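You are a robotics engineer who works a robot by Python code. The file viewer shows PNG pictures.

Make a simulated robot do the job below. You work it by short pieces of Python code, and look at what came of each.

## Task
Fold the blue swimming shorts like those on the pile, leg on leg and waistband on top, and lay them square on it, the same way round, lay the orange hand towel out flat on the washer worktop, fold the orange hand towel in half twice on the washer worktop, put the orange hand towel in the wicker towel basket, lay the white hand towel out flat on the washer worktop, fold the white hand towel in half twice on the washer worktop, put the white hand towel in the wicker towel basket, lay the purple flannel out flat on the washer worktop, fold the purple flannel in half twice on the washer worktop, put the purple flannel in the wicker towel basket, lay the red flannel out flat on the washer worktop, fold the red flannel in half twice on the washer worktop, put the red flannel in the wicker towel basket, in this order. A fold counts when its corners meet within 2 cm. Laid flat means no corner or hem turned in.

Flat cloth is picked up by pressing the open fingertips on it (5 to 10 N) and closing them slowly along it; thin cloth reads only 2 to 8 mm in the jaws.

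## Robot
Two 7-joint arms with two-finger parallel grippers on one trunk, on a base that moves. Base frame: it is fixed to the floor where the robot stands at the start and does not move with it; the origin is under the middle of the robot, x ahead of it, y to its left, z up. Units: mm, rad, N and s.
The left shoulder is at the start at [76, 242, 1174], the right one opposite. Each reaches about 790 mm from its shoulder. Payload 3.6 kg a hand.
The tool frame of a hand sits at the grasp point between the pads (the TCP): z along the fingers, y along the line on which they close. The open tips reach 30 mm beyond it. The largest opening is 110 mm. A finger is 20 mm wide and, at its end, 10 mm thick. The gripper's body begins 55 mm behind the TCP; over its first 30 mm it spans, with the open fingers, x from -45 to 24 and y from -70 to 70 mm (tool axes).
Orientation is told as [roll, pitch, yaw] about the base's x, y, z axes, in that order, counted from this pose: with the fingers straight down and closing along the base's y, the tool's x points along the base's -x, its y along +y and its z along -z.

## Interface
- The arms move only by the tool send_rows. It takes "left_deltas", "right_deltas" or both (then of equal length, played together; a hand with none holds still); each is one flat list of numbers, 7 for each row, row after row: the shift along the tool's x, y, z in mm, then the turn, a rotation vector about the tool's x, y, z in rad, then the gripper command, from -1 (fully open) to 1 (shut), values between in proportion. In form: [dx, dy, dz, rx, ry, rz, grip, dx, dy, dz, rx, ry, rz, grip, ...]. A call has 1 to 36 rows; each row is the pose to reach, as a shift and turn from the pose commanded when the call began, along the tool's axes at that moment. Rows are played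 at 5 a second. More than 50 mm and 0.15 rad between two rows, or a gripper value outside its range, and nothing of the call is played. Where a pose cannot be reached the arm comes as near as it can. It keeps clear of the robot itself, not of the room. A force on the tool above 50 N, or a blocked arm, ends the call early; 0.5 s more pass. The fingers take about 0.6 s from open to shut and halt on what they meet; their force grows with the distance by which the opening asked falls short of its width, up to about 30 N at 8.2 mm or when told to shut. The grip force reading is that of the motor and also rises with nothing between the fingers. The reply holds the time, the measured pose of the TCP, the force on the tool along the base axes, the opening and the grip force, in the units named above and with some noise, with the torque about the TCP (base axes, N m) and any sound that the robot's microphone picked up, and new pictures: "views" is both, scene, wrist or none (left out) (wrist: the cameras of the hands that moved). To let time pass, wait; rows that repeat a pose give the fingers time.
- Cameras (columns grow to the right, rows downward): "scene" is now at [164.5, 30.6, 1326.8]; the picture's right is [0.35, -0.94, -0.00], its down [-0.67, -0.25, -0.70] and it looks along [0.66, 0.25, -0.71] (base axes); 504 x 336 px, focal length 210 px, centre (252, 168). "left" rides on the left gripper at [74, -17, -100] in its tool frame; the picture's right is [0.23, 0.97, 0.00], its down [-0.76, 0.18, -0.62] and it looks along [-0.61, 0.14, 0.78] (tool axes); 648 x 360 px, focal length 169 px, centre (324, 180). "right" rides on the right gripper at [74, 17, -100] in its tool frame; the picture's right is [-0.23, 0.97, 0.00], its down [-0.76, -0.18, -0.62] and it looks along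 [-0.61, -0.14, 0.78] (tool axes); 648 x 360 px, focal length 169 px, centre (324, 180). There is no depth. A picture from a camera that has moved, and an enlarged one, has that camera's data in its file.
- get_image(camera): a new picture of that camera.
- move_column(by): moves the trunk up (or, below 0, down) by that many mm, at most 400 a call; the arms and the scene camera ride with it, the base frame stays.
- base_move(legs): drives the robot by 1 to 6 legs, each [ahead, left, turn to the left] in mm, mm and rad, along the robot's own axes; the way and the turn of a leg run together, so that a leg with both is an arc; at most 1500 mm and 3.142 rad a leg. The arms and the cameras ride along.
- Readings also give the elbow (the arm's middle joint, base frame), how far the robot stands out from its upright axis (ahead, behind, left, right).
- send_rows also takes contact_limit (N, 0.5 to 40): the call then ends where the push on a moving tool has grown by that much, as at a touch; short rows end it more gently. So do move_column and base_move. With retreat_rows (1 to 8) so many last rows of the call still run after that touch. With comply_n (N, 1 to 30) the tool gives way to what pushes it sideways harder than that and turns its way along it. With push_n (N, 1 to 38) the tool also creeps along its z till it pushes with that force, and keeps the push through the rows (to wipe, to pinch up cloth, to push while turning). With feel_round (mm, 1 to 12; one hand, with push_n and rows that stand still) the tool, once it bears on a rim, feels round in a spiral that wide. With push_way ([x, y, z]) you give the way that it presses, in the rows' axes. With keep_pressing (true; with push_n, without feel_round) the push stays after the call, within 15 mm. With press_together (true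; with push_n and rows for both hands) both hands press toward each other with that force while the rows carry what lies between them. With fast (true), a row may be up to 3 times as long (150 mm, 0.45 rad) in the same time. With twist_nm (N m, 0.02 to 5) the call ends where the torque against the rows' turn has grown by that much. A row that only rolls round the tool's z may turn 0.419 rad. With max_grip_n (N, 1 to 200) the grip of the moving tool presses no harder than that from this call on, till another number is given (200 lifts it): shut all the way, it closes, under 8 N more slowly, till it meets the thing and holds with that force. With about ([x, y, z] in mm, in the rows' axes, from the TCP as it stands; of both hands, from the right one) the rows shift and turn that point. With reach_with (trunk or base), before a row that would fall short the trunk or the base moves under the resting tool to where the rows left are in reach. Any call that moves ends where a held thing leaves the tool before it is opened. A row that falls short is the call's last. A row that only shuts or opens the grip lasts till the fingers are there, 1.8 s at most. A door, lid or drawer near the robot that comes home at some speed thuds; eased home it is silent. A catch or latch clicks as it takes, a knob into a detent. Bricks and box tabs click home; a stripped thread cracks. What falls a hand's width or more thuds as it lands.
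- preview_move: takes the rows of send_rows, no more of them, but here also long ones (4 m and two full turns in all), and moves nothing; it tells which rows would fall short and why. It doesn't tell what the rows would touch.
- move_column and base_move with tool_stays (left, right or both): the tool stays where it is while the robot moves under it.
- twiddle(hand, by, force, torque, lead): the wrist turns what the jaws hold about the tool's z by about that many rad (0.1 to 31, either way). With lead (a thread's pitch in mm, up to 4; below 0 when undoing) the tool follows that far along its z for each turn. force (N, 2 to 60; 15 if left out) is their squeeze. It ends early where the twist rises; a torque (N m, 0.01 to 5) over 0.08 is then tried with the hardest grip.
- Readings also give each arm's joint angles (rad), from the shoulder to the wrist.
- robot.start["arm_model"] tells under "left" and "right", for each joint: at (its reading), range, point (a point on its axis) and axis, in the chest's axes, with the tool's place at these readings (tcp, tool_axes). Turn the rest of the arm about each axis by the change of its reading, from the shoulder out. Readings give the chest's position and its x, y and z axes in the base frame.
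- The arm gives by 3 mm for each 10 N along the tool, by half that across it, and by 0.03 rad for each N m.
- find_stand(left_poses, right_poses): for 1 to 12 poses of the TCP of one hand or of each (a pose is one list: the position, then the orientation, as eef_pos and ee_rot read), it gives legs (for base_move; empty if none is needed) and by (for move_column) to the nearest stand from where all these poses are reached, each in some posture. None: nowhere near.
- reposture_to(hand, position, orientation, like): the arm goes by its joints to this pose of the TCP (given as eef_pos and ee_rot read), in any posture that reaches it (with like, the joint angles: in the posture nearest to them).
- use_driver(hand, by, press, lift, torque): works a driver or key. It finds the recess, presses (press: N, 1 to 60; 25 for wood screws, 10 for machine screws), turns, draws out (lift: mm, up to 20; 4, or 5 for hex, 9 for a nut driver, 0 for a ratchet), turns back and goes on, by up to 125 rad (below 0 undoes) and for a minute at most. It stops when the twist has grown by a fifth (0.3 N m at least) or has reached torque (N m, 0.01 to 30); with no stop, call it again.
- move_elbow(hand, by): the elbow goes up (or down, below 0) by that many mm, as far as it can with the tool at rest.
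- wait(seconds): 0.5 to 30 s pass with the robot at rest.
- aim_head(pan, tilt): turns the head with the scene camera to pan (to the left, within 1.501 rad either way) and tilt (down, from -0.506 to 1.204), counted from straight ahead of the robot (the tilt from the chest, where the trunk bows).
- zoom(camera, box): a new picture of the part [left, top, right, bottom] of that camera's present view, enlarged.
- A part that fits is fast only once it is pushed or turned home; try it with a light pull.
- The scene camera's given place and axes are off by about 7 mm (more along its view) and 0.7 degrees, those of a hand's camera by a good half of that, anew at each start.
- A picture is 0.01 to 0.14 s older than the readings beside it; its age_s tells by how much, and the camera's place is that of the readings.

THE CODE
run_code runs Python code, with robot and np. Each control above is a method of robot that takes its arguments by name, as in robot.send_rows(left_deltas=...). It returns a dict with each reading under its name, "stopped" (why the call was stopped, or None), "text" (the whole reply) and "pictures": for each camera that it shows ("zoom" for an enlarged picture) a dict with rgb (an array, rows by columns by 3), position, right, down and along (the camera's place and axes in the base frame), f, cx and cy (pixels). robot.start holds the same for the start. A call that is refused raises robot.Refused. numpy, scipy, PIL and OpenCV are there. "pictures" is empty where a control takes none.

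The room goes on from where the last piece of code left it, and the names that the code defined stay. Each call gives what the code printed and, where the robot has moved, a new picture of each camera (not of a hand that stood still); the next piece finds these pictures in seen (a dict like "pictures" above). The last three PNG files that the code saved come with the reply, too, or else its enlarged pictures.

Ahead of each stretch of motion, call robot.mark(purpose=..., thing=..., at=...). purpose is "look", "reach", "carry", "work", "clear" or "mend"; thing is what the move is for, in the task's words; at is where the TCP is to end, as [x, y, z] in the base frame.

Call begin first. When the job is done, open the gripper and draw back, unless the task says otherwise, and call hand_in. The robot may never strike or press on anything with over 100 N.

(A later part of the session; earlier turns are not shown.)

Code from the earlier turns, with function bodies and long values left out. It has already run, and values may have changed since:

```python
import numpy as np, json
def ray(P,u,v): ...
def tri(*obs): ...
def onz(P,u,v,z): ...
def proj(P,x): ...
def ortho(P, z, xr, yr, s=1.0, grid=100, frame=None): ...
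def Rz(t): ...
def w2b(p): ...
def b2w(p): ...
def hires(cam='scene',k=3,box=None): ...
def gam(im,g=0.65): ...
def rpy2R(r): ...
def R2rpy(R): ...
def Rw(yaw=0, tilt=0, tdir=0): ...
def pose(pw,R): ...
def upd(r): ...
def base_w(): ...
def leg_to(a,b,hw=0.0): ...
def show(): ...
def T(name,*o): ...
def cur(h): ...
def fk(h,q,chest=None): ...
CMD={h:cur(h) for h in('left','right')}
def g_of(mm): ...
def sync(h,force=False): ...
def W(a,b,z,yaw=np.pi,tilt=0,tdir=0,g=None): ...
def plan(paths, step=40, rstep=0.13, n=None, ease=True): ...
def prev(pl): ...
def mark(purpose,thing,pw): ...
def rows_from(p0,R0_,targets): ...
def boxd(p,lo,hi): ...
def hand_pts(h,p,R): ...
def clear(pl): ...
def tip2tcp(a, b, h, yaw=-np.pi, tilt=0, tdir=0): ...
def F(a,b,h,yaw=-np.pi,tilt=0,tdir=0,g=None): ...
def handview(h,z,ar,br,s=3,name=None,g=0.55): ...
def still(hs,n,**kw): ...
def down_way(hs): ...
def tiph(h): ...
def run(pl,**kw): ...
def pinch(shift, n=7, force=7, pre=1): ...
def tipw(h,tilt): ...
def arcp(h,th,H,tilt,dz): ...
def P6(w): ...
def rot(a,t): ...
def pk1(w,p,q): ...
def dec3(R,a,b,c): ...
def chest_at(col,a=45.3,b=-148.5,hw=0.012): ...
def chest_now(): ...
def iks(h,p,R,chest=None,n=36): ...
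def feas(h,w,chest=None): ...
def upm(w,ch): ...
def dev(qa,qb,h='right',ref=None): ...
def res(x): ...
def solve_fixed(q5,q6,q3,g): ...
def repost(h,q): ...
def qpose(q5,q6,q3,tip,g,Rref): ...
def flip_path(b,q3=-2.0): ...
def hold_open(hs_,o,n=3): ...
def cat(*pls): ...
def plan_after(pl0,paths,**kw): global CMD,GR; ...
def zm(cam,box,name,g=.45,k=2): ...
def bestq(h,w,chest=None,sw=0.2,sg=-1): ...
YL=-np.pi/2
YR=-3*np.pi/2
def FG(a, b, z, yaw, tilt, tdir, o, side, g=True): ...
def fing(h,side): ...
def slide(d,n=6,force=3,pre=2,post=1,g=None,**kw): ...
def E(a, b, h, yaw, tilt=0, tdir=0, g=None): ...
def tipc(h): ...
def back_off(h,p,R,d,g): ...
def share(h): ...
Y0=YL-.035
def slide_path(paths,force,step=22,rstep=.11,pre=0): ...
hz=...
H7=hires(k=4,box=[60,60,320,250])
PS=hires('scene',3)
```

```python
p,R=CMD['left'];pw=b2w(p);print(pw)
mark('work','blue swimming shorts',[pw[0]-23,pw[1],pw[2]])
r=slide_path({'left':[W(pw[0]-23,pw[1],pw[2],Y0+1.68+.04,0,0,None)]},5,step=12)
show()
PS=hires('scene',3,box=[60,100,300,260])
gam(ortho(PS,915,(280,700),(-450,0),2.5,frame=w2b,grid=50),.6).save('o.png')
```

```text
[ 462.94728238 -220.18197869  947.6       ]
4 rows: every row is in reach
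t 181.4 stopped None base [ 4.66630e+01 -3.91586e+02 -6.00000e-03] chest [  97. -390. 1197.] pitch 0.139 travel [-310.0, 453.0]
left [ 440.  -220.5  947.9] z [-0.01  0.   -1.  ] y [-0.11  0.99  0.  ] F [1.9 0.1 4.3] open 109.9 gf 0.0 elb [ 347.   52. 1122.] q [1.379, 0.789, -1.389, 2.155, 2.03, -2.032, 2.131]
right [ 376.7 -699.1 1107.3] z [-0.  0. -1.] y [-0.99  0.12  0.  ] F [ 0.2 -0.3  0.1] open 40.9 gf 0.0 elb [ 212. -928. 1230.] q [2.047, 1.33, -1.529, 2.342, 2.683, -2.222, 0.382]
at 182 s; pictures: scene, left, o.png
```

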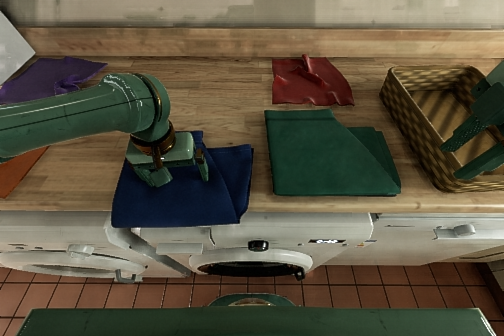

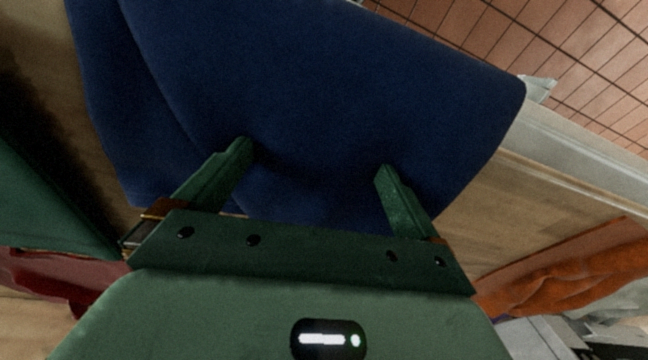

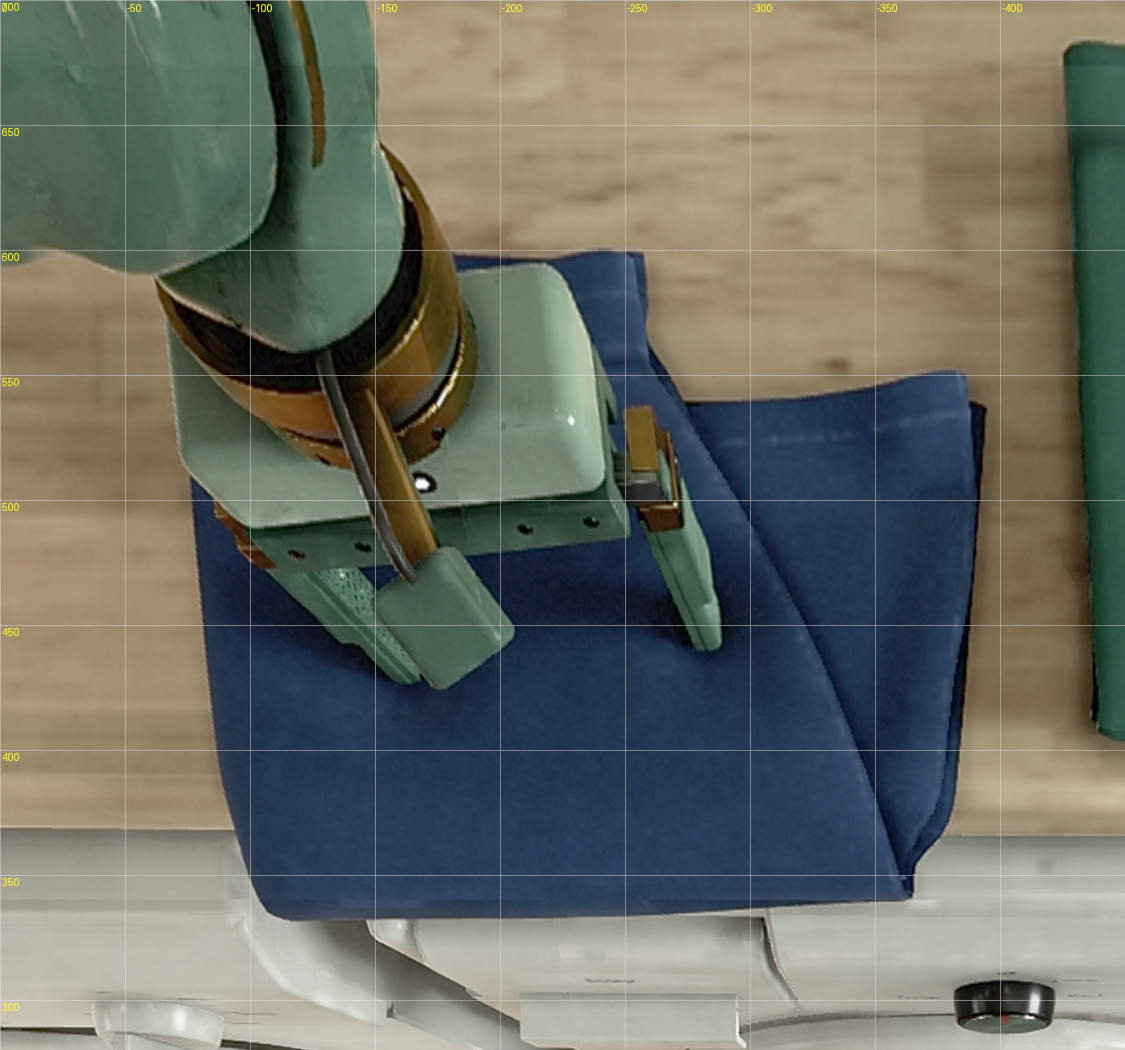

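```python
mark('reach','blue swimming shorts',[335,-125,915])
r=upd(robot.move_column(by=180));print(r['stopped']);show()
if not r['stopped']:
    r=upd(robot.base_move(legs=[leg_to(-100,-260,0)]));print(r['stopped'])
sync('left',True);sync('right',True)
r=upd(robot.aim_head(pan=0,tilt=0.9))
show()
PS2=hires('scene',4,box=[130,80,380,260])
gam(ortho(PS2,912,(280,700),(-500,0),2.5,frame=w2b,grid=50),.6).save('o.png')
```

```text
None
t 184.2 stopped None base [ 4.66630e+01 -3.91586e+02 -6.00000e-03] chest [  59. -390. 1378.] pitch 0.031 travel [-490.0, 273.0]
left [ 439.1 -220.3 1125. ] z [-0.01  0.   -1.  ] y [-0.12  0.99  0.  ] F [-0.3  0.1  0. ] open 110.0 gf 0.0 elb [ 328.   42. 1361.] q [1.553, 0.745, -1.717, 2.0, 1.993, -1.712, 1.908]
right [ 376.9 -699.4 1286.1] z [-0.  0. -1.] y [-0.99  0.12  0.  ] F [0.  0.1 0.2] open 40.9 gf 0.1 elb [ 201. -918. 1405.] q [1.791, 1.246, -1.422, 2.21, 2.634, -2.255, 0.353]
None
t 187.5 stopped None base [-1.00621e+02 -2.54008e+02  2.00000e-03] chest [ -88. -258. 1378.] pitch 0.031 travel [-491.0, 272.0]
left [ 292.   -87.2 1126. ] z [-0.01  0.   -1.  ] y [-0.12  0.99  0.  ] F [ 0.  -0.2  0. ] open 110.0 gf 0.0 elb [ 179.  174. 1362.] q [1.555, 0.747, -1.717, 2.002, 1.993, -1.712, 1.909]
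right [ 231.2 -566.6 1287. ] z [-0.  0. -1.] y [-0.99  0.11  0.  ] F [ 0.2 -0.2  0.1] open 40.9 gf 0.0 elb [  56. -786. 1406.] q [1.794, 1.244, -1.422, 2.21, 2.637, -2.257, 0.354]
at 188 s; pictures: scene, right, left, o.png
```

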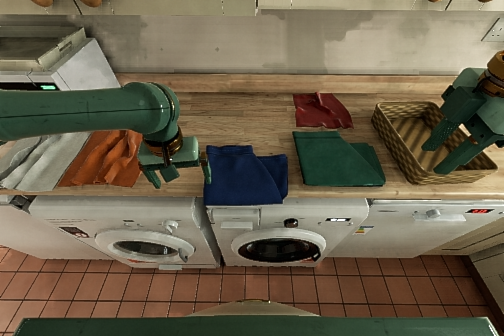

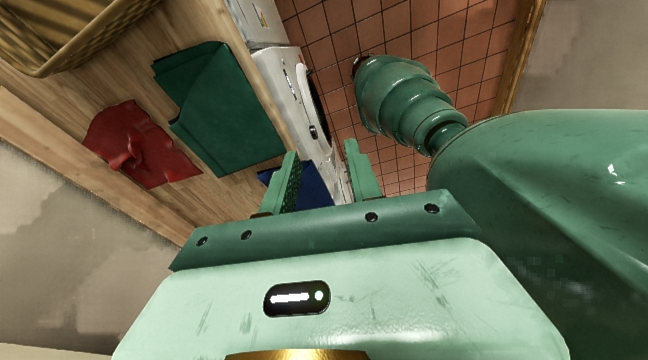

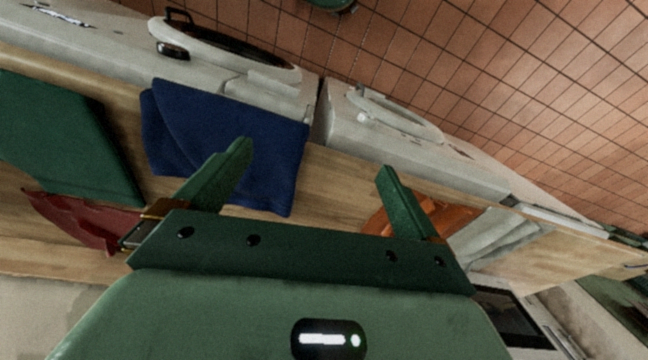

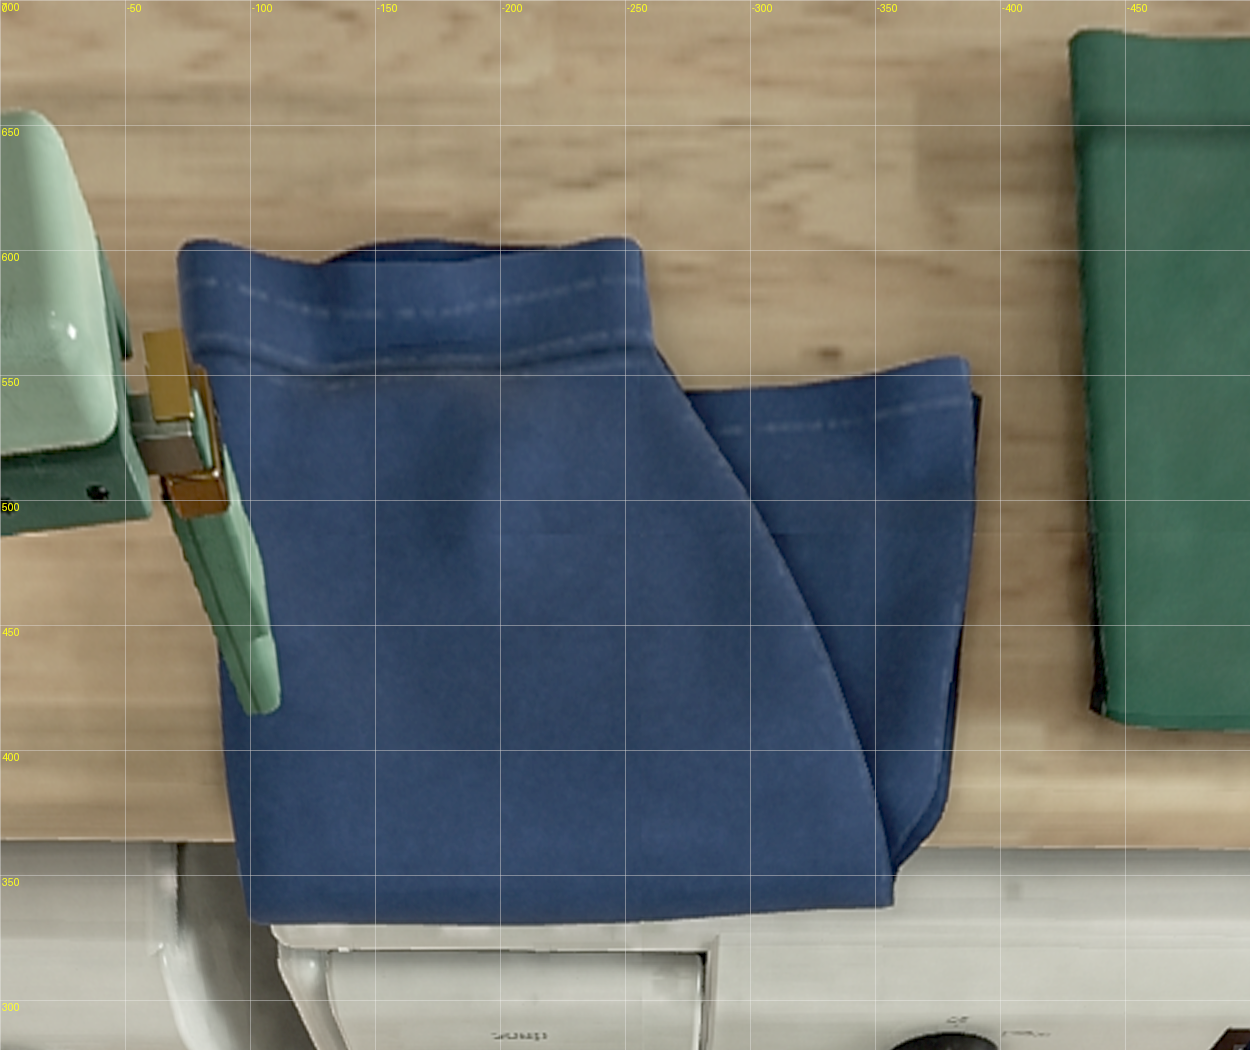

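```python
def proj(P,pw):
    q=w2b(pw)-np.array(P['position']);d=q@np.array(P['along'])
    return P['cx']+P['f']*(q@np.array(P['right']))/d,P['cy']+P['f']*(q@np.array(P['down']))/d
def O(P,a,b,z): return (P,*proj(P,[a,b,z]))
PL=hires('left',2)
print(b2w(PS['position']),b2w(PS2['position']),b2w(PL['position']))
T('L',O(PS,333,-108,915),O(PS2,331,-101,912))
T('R',O(PS,341,-364,915),O(PS2,338,-357,912))
gam(ortho(PL,912,(280,700),(-500,0),2.5,frame=w2b,grid=50),.6).save('o.png')
gam(ortho(hires('scene',4),931,(350,720),(-780,-380),2.5,frame=w2b,grid=50),.6).save('o2.png')
```

```text
[ 197.36785737 -389.75667907 1332.        ] [   5.61690497 -257.88908542 1520.8       ] [ 221.87859364 -114.09443318 1226.2       ]
L [338. -98. 900.] [0.2 0.2]
R [ 352. -362.  886.] [0.7 0.7]
at 188 s; pictures: o.png, o2.png
```

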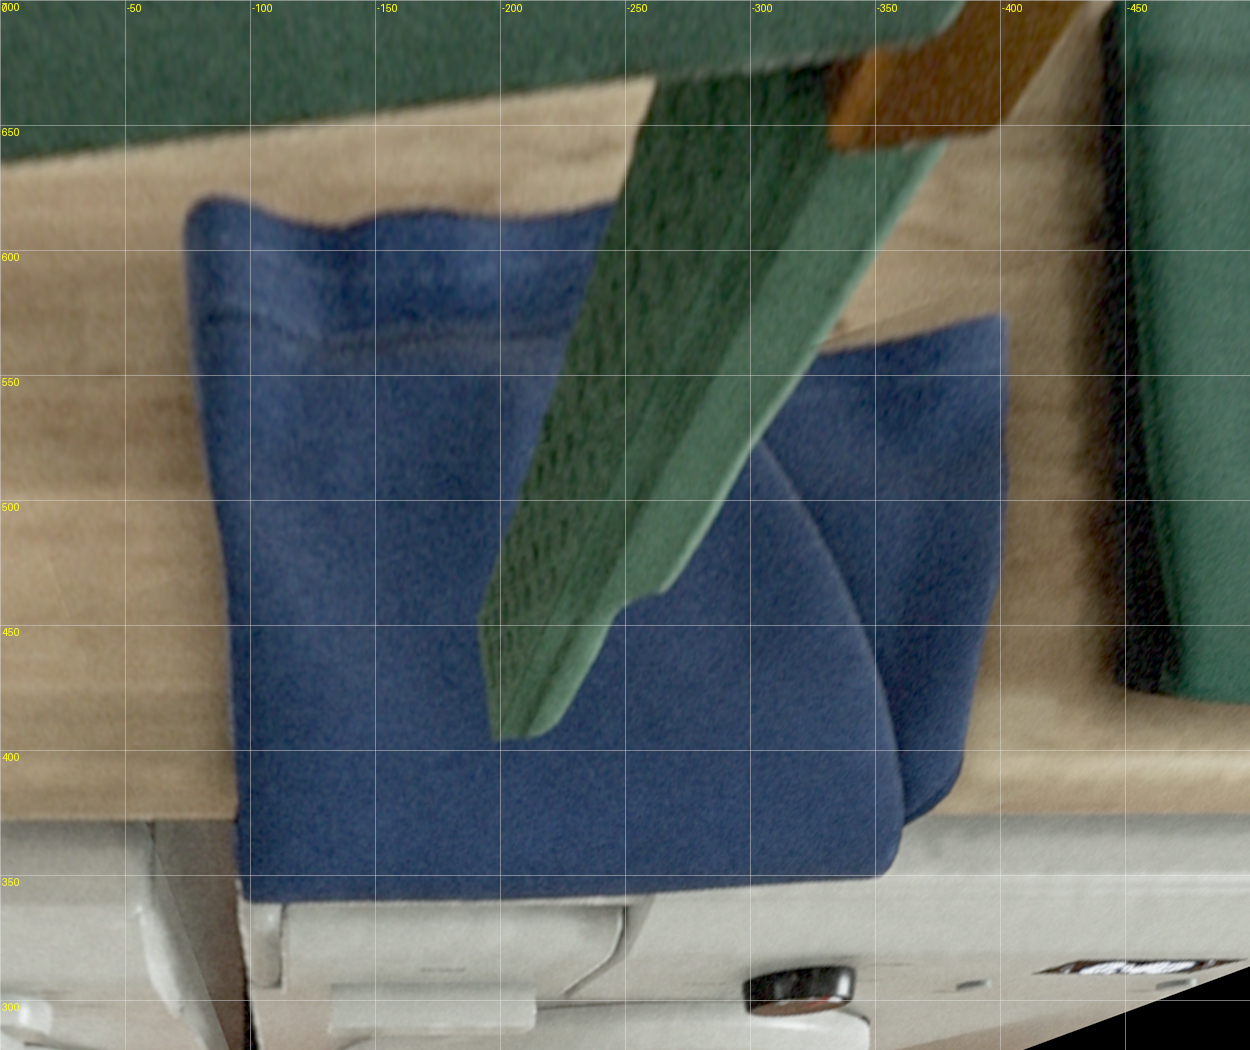

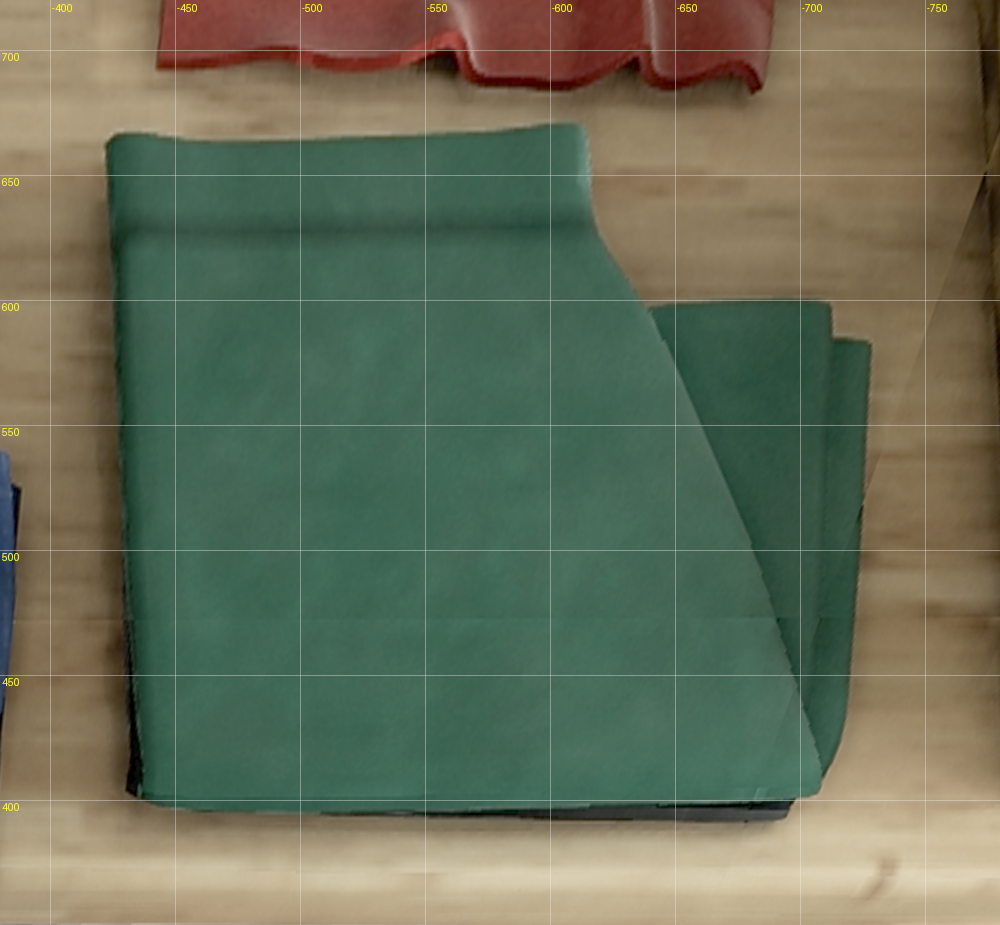

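```python
T('drawer tr',O(PS,333,-305,915),O(PS2,320,-286,912))
T('drawer tr',O(PL,338,-251,912),O(PS2,320,-286,912))
T('edge',O(PL,373,-220,912),O(PS2,362,-220,912))
T('L',O(PL,340,-98,912),O(PS2,331,-101,912))
T('R',O(PL,350,-353,912),O(PS2,338,-357,912))
zm('left',[130,40,360,168],'z.png',.6,2)
TG=1.42
pl=plan({'left':[E(290,-115,110,YL+.5,.75,0,85),E(308,-126,5,YL,TG,0,70)],'right':[E(280,-410,150,YR-.05,.75,0,60),E(315,-330,0,YR,TG,0,70)]})
prev(pl);clear(pl)
for h,w in (('left',E(365,-126,5,YL,TG,0,70)),('right',E(365,-330,0,YR,TG,0,70))): print(feas(h,w))
```

```text
drawer tr [ 358. -289.  838.] [0.1 0.1]
drawer tr [ 371. -291.  818.] [2. 2.]
edge [ 371. -220.  905.] [4.6 4.6]
L [348. -95. 884.] [2.6 2.6]
R [ 351. -361.  899.] [4.7 4.7]
19 rows: right hand would fall short: row 7, 8, 9, 10 (row 7: joint 4 at its end (1 is at the shoulder); short by 24.0 mm and 0.07 rad; another posture of the arm reaches the last pose; with reach_with the robot looks for a place from which the rows are in reach)
clearances {}
 | q6+1 sw .#######......####....... best -80 m0.33 q[-0.2, -0.1, -0.3, 1.4, 0.8, 0.4, -2.7] | q6-1 sw .#.###############....... best 0 m0.85 q[0.5, 0.5, -1.6, 1.4, -0.6, -1.5, 0.9]
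 | q6+1 sw ..#####.........###...... best -80 m0.23 q[-0.1, -0.2, -0.3, 1.3, 0.8, 0.5, -2.7] | q6-1 sw ...################...... best 0 m0.68 q[0.5, 0.3, -1.6, 1.3, -0.6, -1.5, 0.9]
at 188 s; pictures: scene, z.png
```

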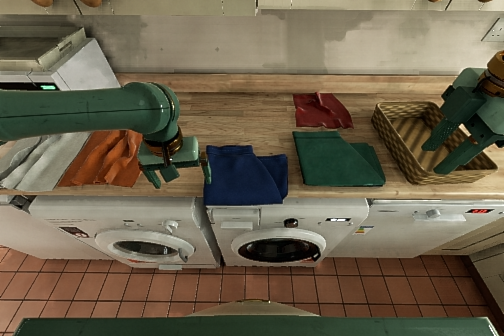

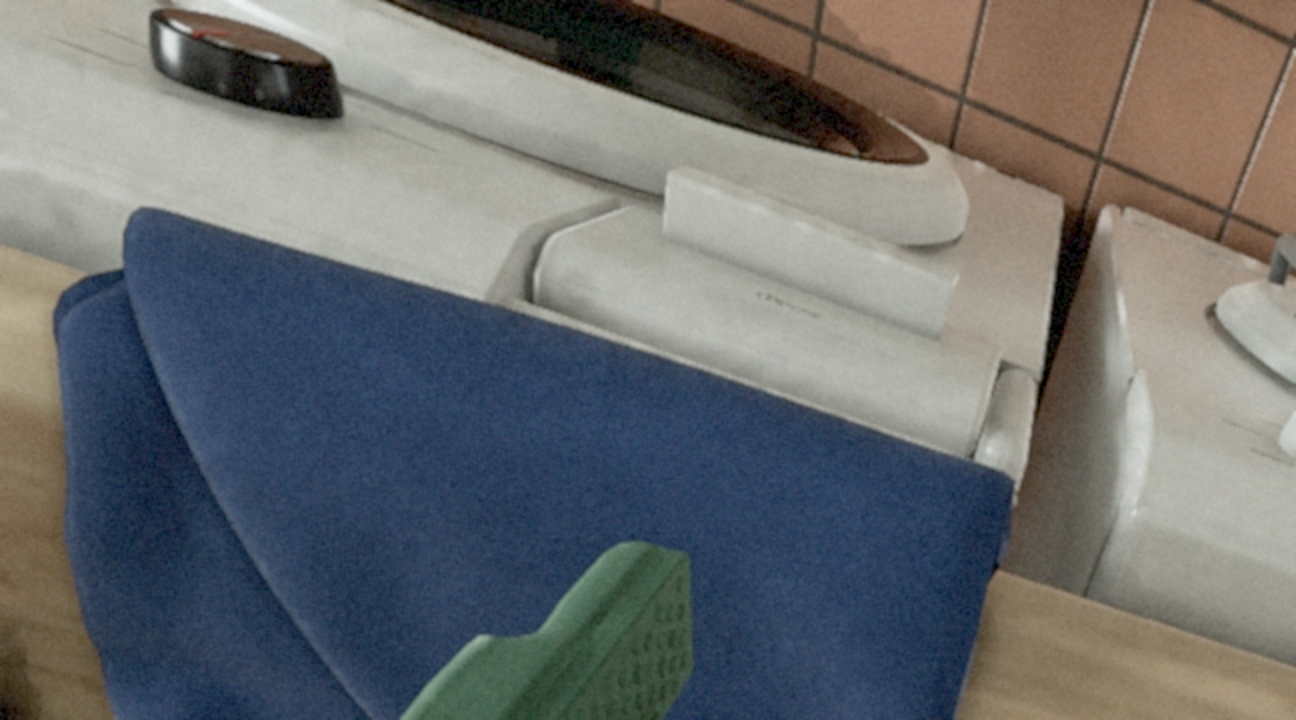

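```python
pl=plan({'left':[E(315,-100,140,YL+1.0,.4,0,95),E(305,-120,60,YL+.25,1.1,0,78),E(308,-126,2,YL,TG,0,70)],
         'right':[E(350,-450,220,YR-.08,.5,0,50),E(325,-350,70,YR,1.15,0,65),E(315,-330,-3,YR,TG,0,70)]})
ok=prev(pl);clear(pl)
if ok:
    mark('reach','blue swimming shorts',[335,-126,912])
    r=run(pl);show()
    PL=hires('left',2);PR=hires('right',2)
    gam(PL['rgb'],.6).save('l.png');gam(PR['rgb'],.6).save('r.png')
```

```text
19 rows: every row is in reach
clearances {}
t 191.9 stopped None base [-1.00621e+02 -2.54008e+02  2.00000e-03] chest [ -88. -258. 1378.] pitch 0.031 travel [-491.0, 272.0]
left [ 278.5 -126.9  914. ] z [ 0.99  0.   -0.15] y [0.15 0.   0.99] F [0.3 0.1 0.1] open 71.0 gf 0.1 elb [ 133.   67. 1153.] q [0.826, 0.342, -2.251, 1.517, 0.023, -2.08, 1.478]
right [ 286.  -329.9  909.7] z [ 0.99  0.   -0.15] y [-0.15  0.   -0.99] F [ 0.4 -0.   0. ] open 71.0 gf 0.1 elb [  96. -558. 1117.] q [0.627, 0.278, -1.932, 1.388, -0.258, -1.862, 1.175]
at 192 s; pictures: scene, right, left, l.png, r.png
```

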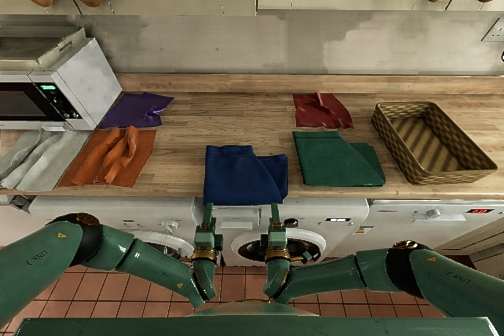

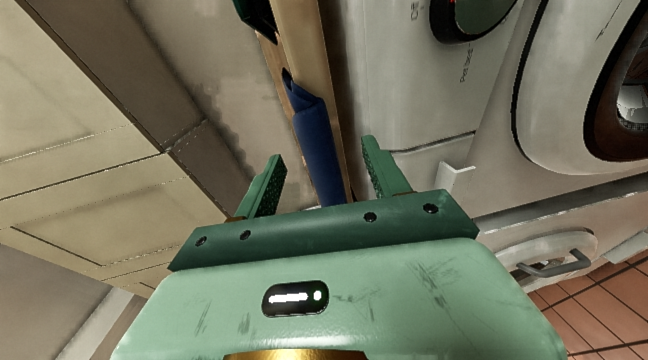

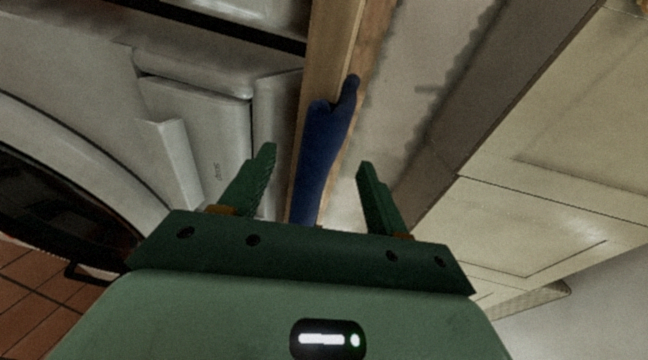

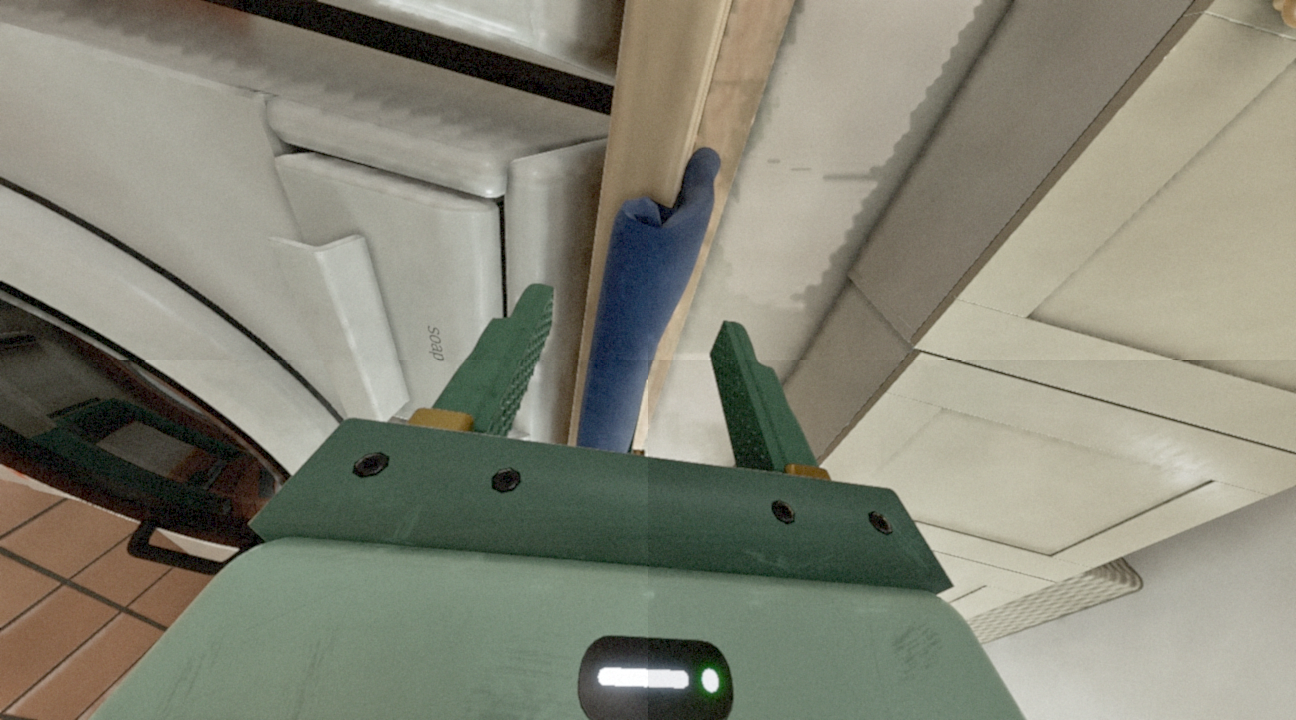

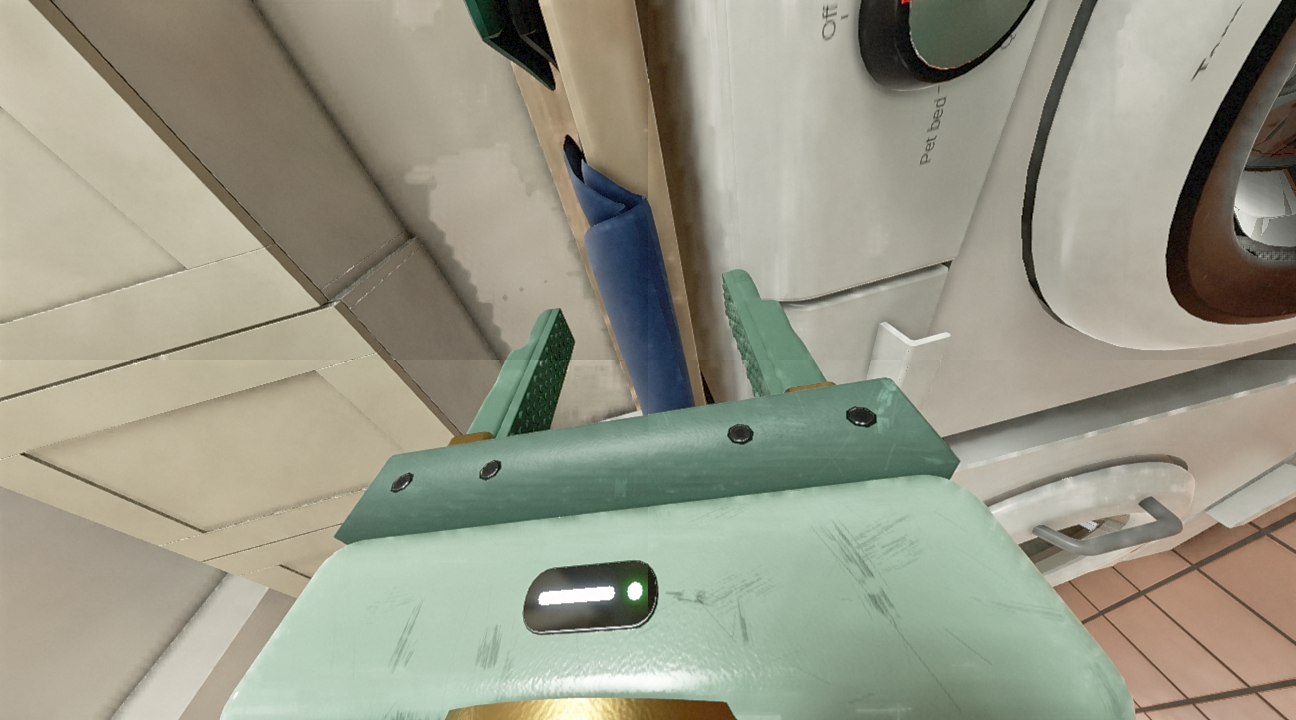

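```python
def ona(P,u,v,a):
    o,d=ray(P,u,v);o=b2w(o);d=b2w(d);return (o+d*(a-o[0])/d[0]).round(1)
for a in (340,350,360): print(a,'L',ona(PL,608,260,a),ona(PL,690,260,a),'R',ona(PR,662,270,a),ona(PR,598,270,a))
print('edge low',ona(PL,610,130,373),ona(PL,570,440,373),ona(PR,637,0,373),ona(PR,705,400,373))
print('corner L',T('L',(PL,632,200),O(PS2,331,-101,912)),T('R',(PR,640,200),O(PS2,338,-357,912)))
print(fing('left',-1),fing('left',1),fing('right',1),fing('right',-1))
zm('left',[270,50,400,170],'l.png',.6,2);zm('right',[250,50,380,170],'r.png',.6,2)
```

```text
340 L [ 340.  -124.   882.2] [ 340.  -112.3  921.7] R [ 340.  -336.4  892.6] [ 340.  -345.2  922. ]
350 L [ 350.  -128.3  880.4] [ 350.  -115.9  922.4] R [ 350.  -332.   891.7] [ 350.  -341.4  922.9]
360 L [ 360.  -132.6  878.6] [ 360.  -119.5  923. ] R [ 360.  -327.6  890.7] [ 360.  -337.6  923.8]
edge low [373.  -73.2 866.7] [ 373.  -318.4  869.2] [ 373.  -431.7  876.4] [ 373.  -207.   878.4]
L [344. -95. 888.] [0.2 0.2]
R [ 350. -364.  894.] [3.7 3.7]
corner L [344.07566388 -94.5891512  887.8       ] [ 349.53174212 -363.64533717  893.5       ]
[ 302.9 -127.   874.4] [ 313.5 -126.8  944.6] [ 310.3 -329.8  870.1] [ 321.1 -329.9  940.3]
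at 192 s; pictures: l.png, r.png
```

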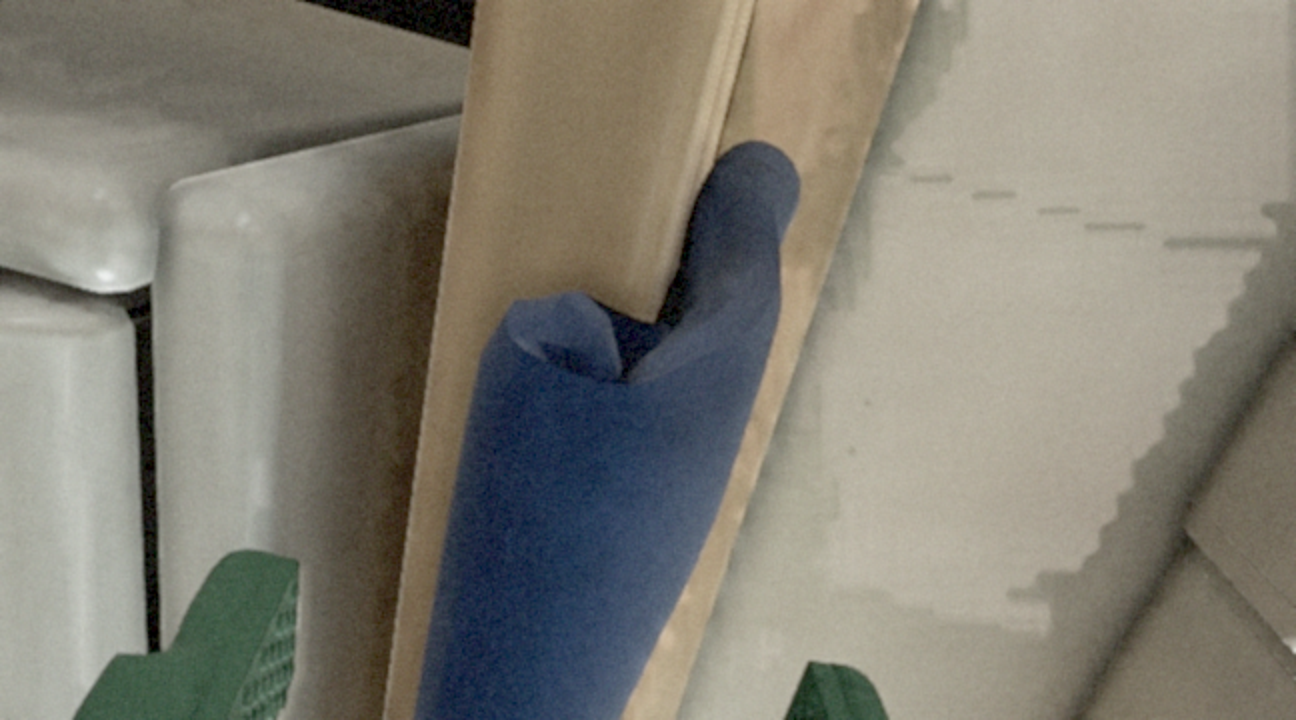

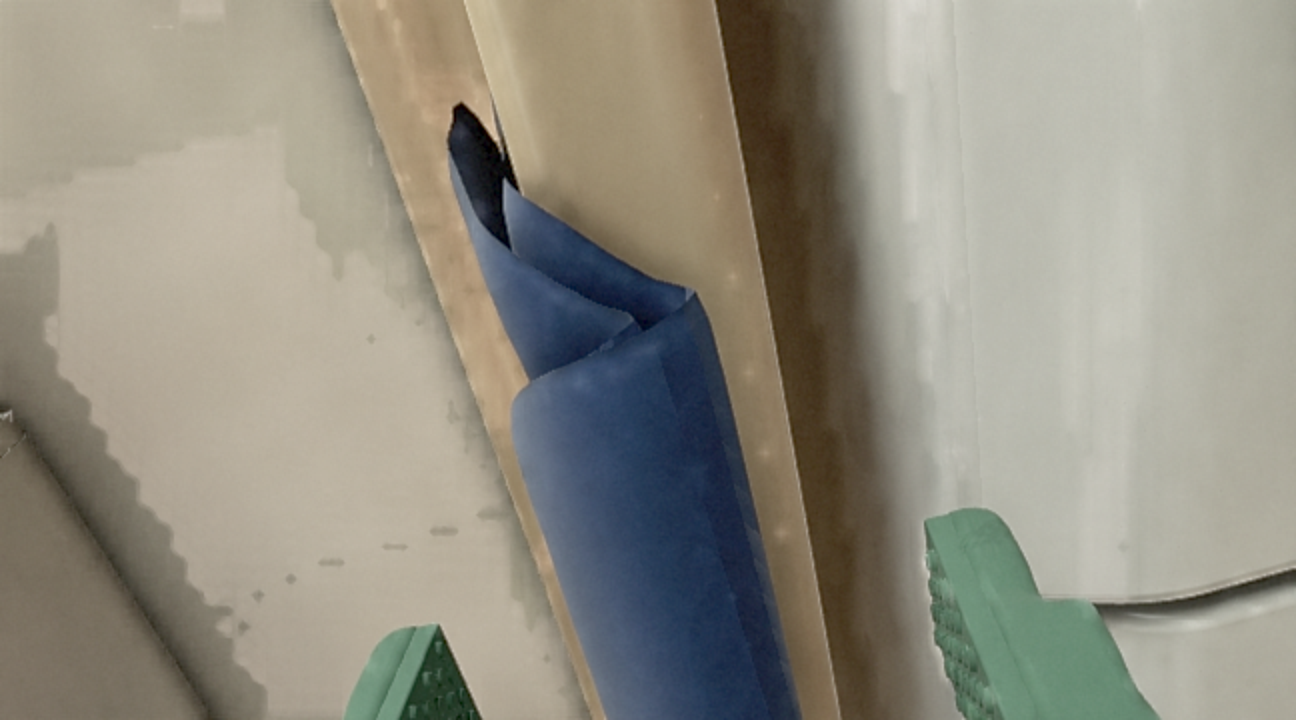

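```python
mark('reach','blue swimming shorts',[337,-126,915])
pl=plan({'left':[FG(366,-124,871,YL,TG,0,70,-1)],'right':[FG(366,-332,877,YR,TG,0,70,1)]},step=16)
prev(pl)
r=run(pl,contact_limit=5);show()
print(fing('left',-1),fing('right',1))
zm('left',[250,70,400,220],'l.png',.6,2);zm('right',[250,70,400,220],'r.png',.6,2)
```

```text
6 rows: every row is in reach
t 194.9 stopped None base [-1.00621e+02 -2.54008e+02  2.00000e-03] chest [ -88. -258. 1378.] pitch 0.031 travel [-491.0, 272.0]
left [ 342.1 -124.6  909.9] z [ 0.99  0.   -0.15] y [0.15 0.   0.99] F [ 0.4 -0.1 -0.1] open 71.0 gf 0.1 elb [ 144.   59. 1161.] q [0.866, 0.321, -2.185, 1.356, -0.08, -1.817, 1.379]
right [ 342.4 -332.   916.2] z [ 0.99  0.   -0.15] y [-0.15  0.   -0.99] F [ 0.1 -0.   0. ] open 71.0 gf 0.2 elb [ 121. -551. 1133.] q [0.719, 0.251, -1.923, 1.295, -0.246, -1.714, 1.143]
[ 366.4 -124.6  870.3] [ 366.6 -331.9  876.5]
at 195 s; pictures: scene, right, left, l.png, r.png
```

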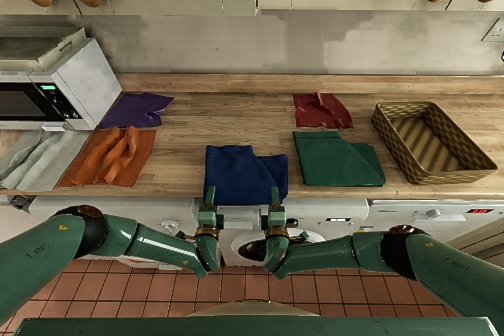

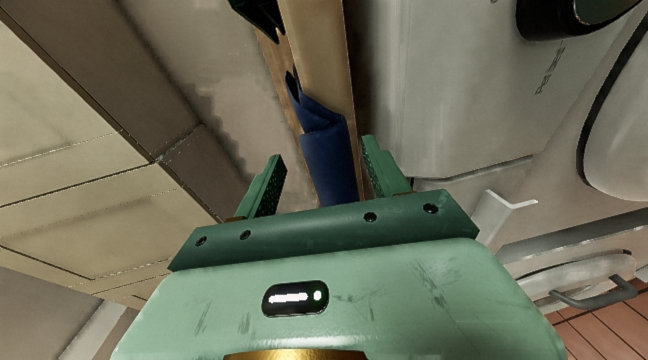

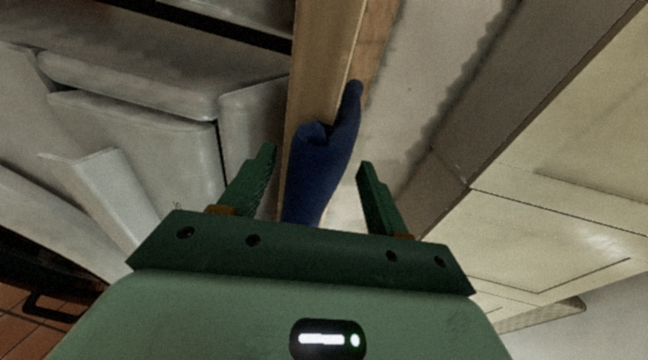

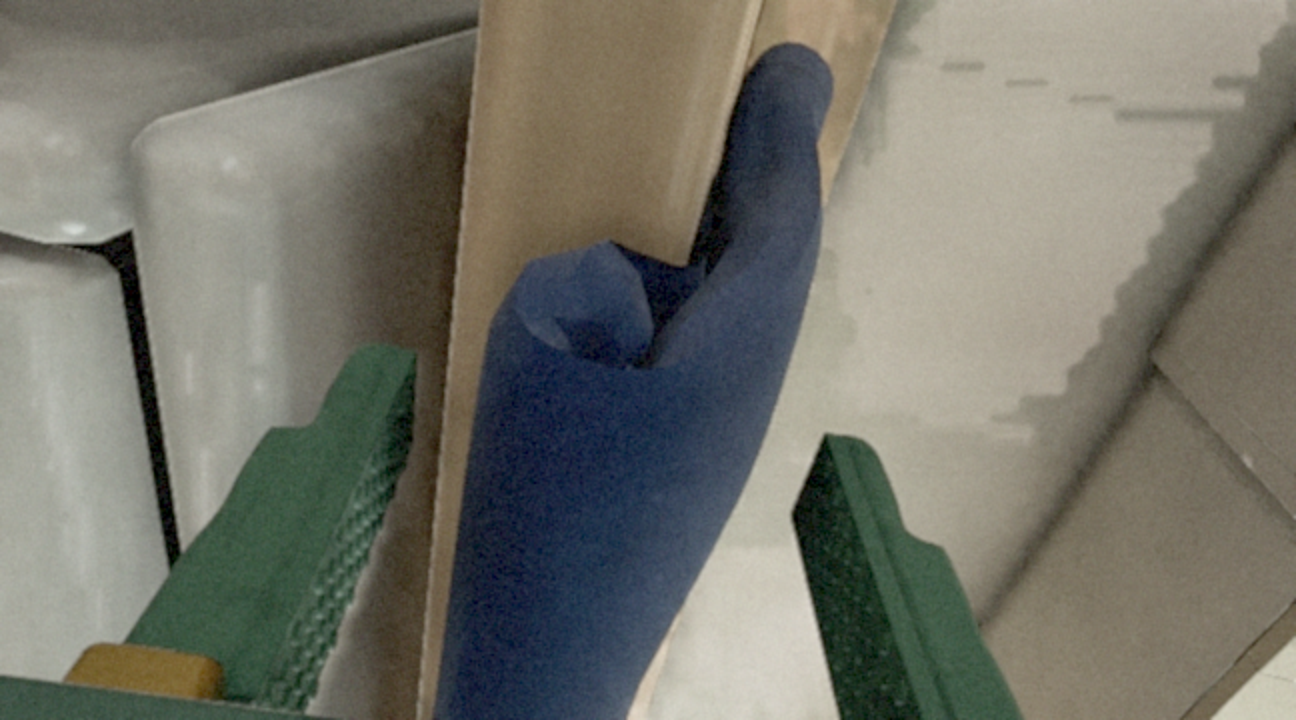

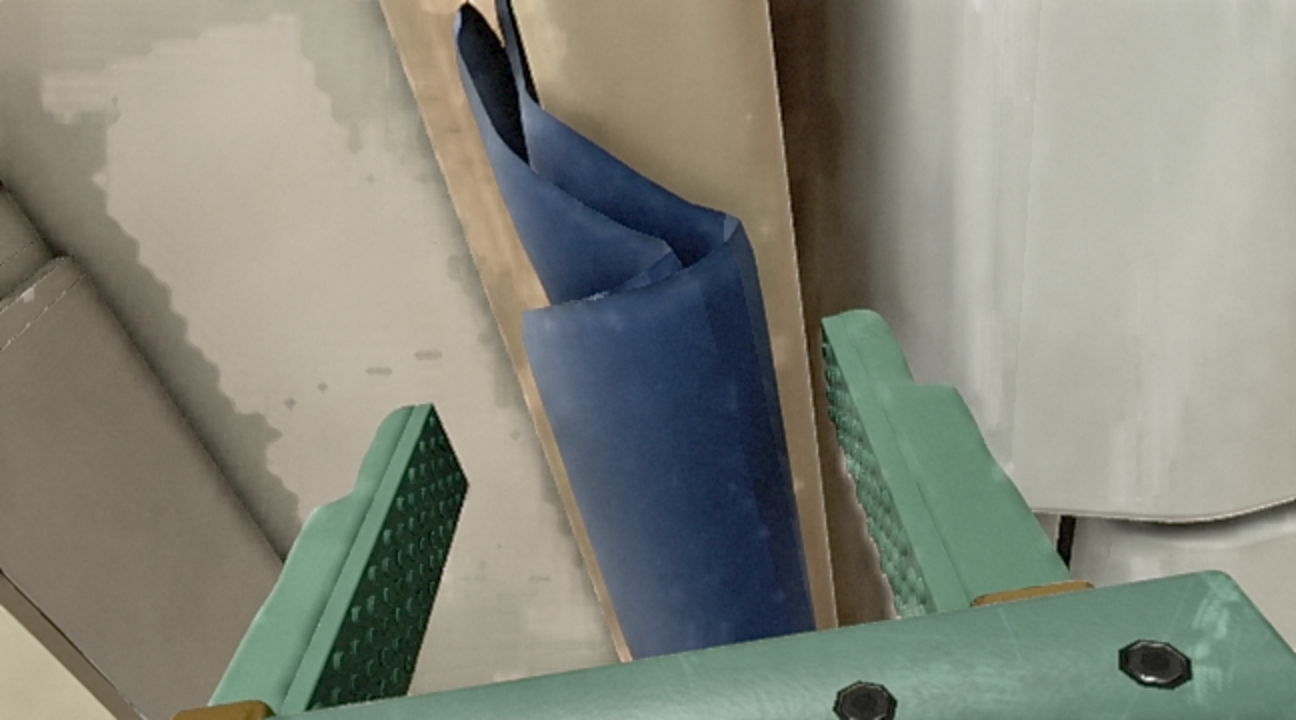

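```python
ZL=zm('left',[250,70,400,220],'l.png',.6,2);ZR=zm('right',[250,70,400,220],'r.png',.6,2)
def lineab(P,p1,p2,b):
    # plane through camera and image line, cut at given b: returns (n_a,n_z,c)
    o,d1=ray(P,*p1);_,d2=ray(P,*p2);n=np.cross(b2w(d1),b2w(d2));o=b2w(o);return n[0],n[2],n@o-n[1]*b
for (A,B,b) in (((PL,(610,130),(570,440)),(ZL,(481,0),(420,718)),-125),((PR,(637,0),(705,400)),(ZR,(766,0),(836,626)),-330)):
    M=np.array([lineab(*A,b),lineab(*B,b)]);print(np.linalg.solve(M[:,:2],M[:,2]))
print(proj(ZL,fing('left',-1)+[0,10,0]),proj(ZR,fing('right',1)+[0,-10,0]))
```

```text
[384.64913309 864.58243027]
[406.17090815 871.87362004]
(np.float64(456.23617002108136), np.float64(312.88738078993714)) (np.float64(835.4758747638648), np.float64(322.72513458002555))
at 195 s; pictures: l.png, r.png
```

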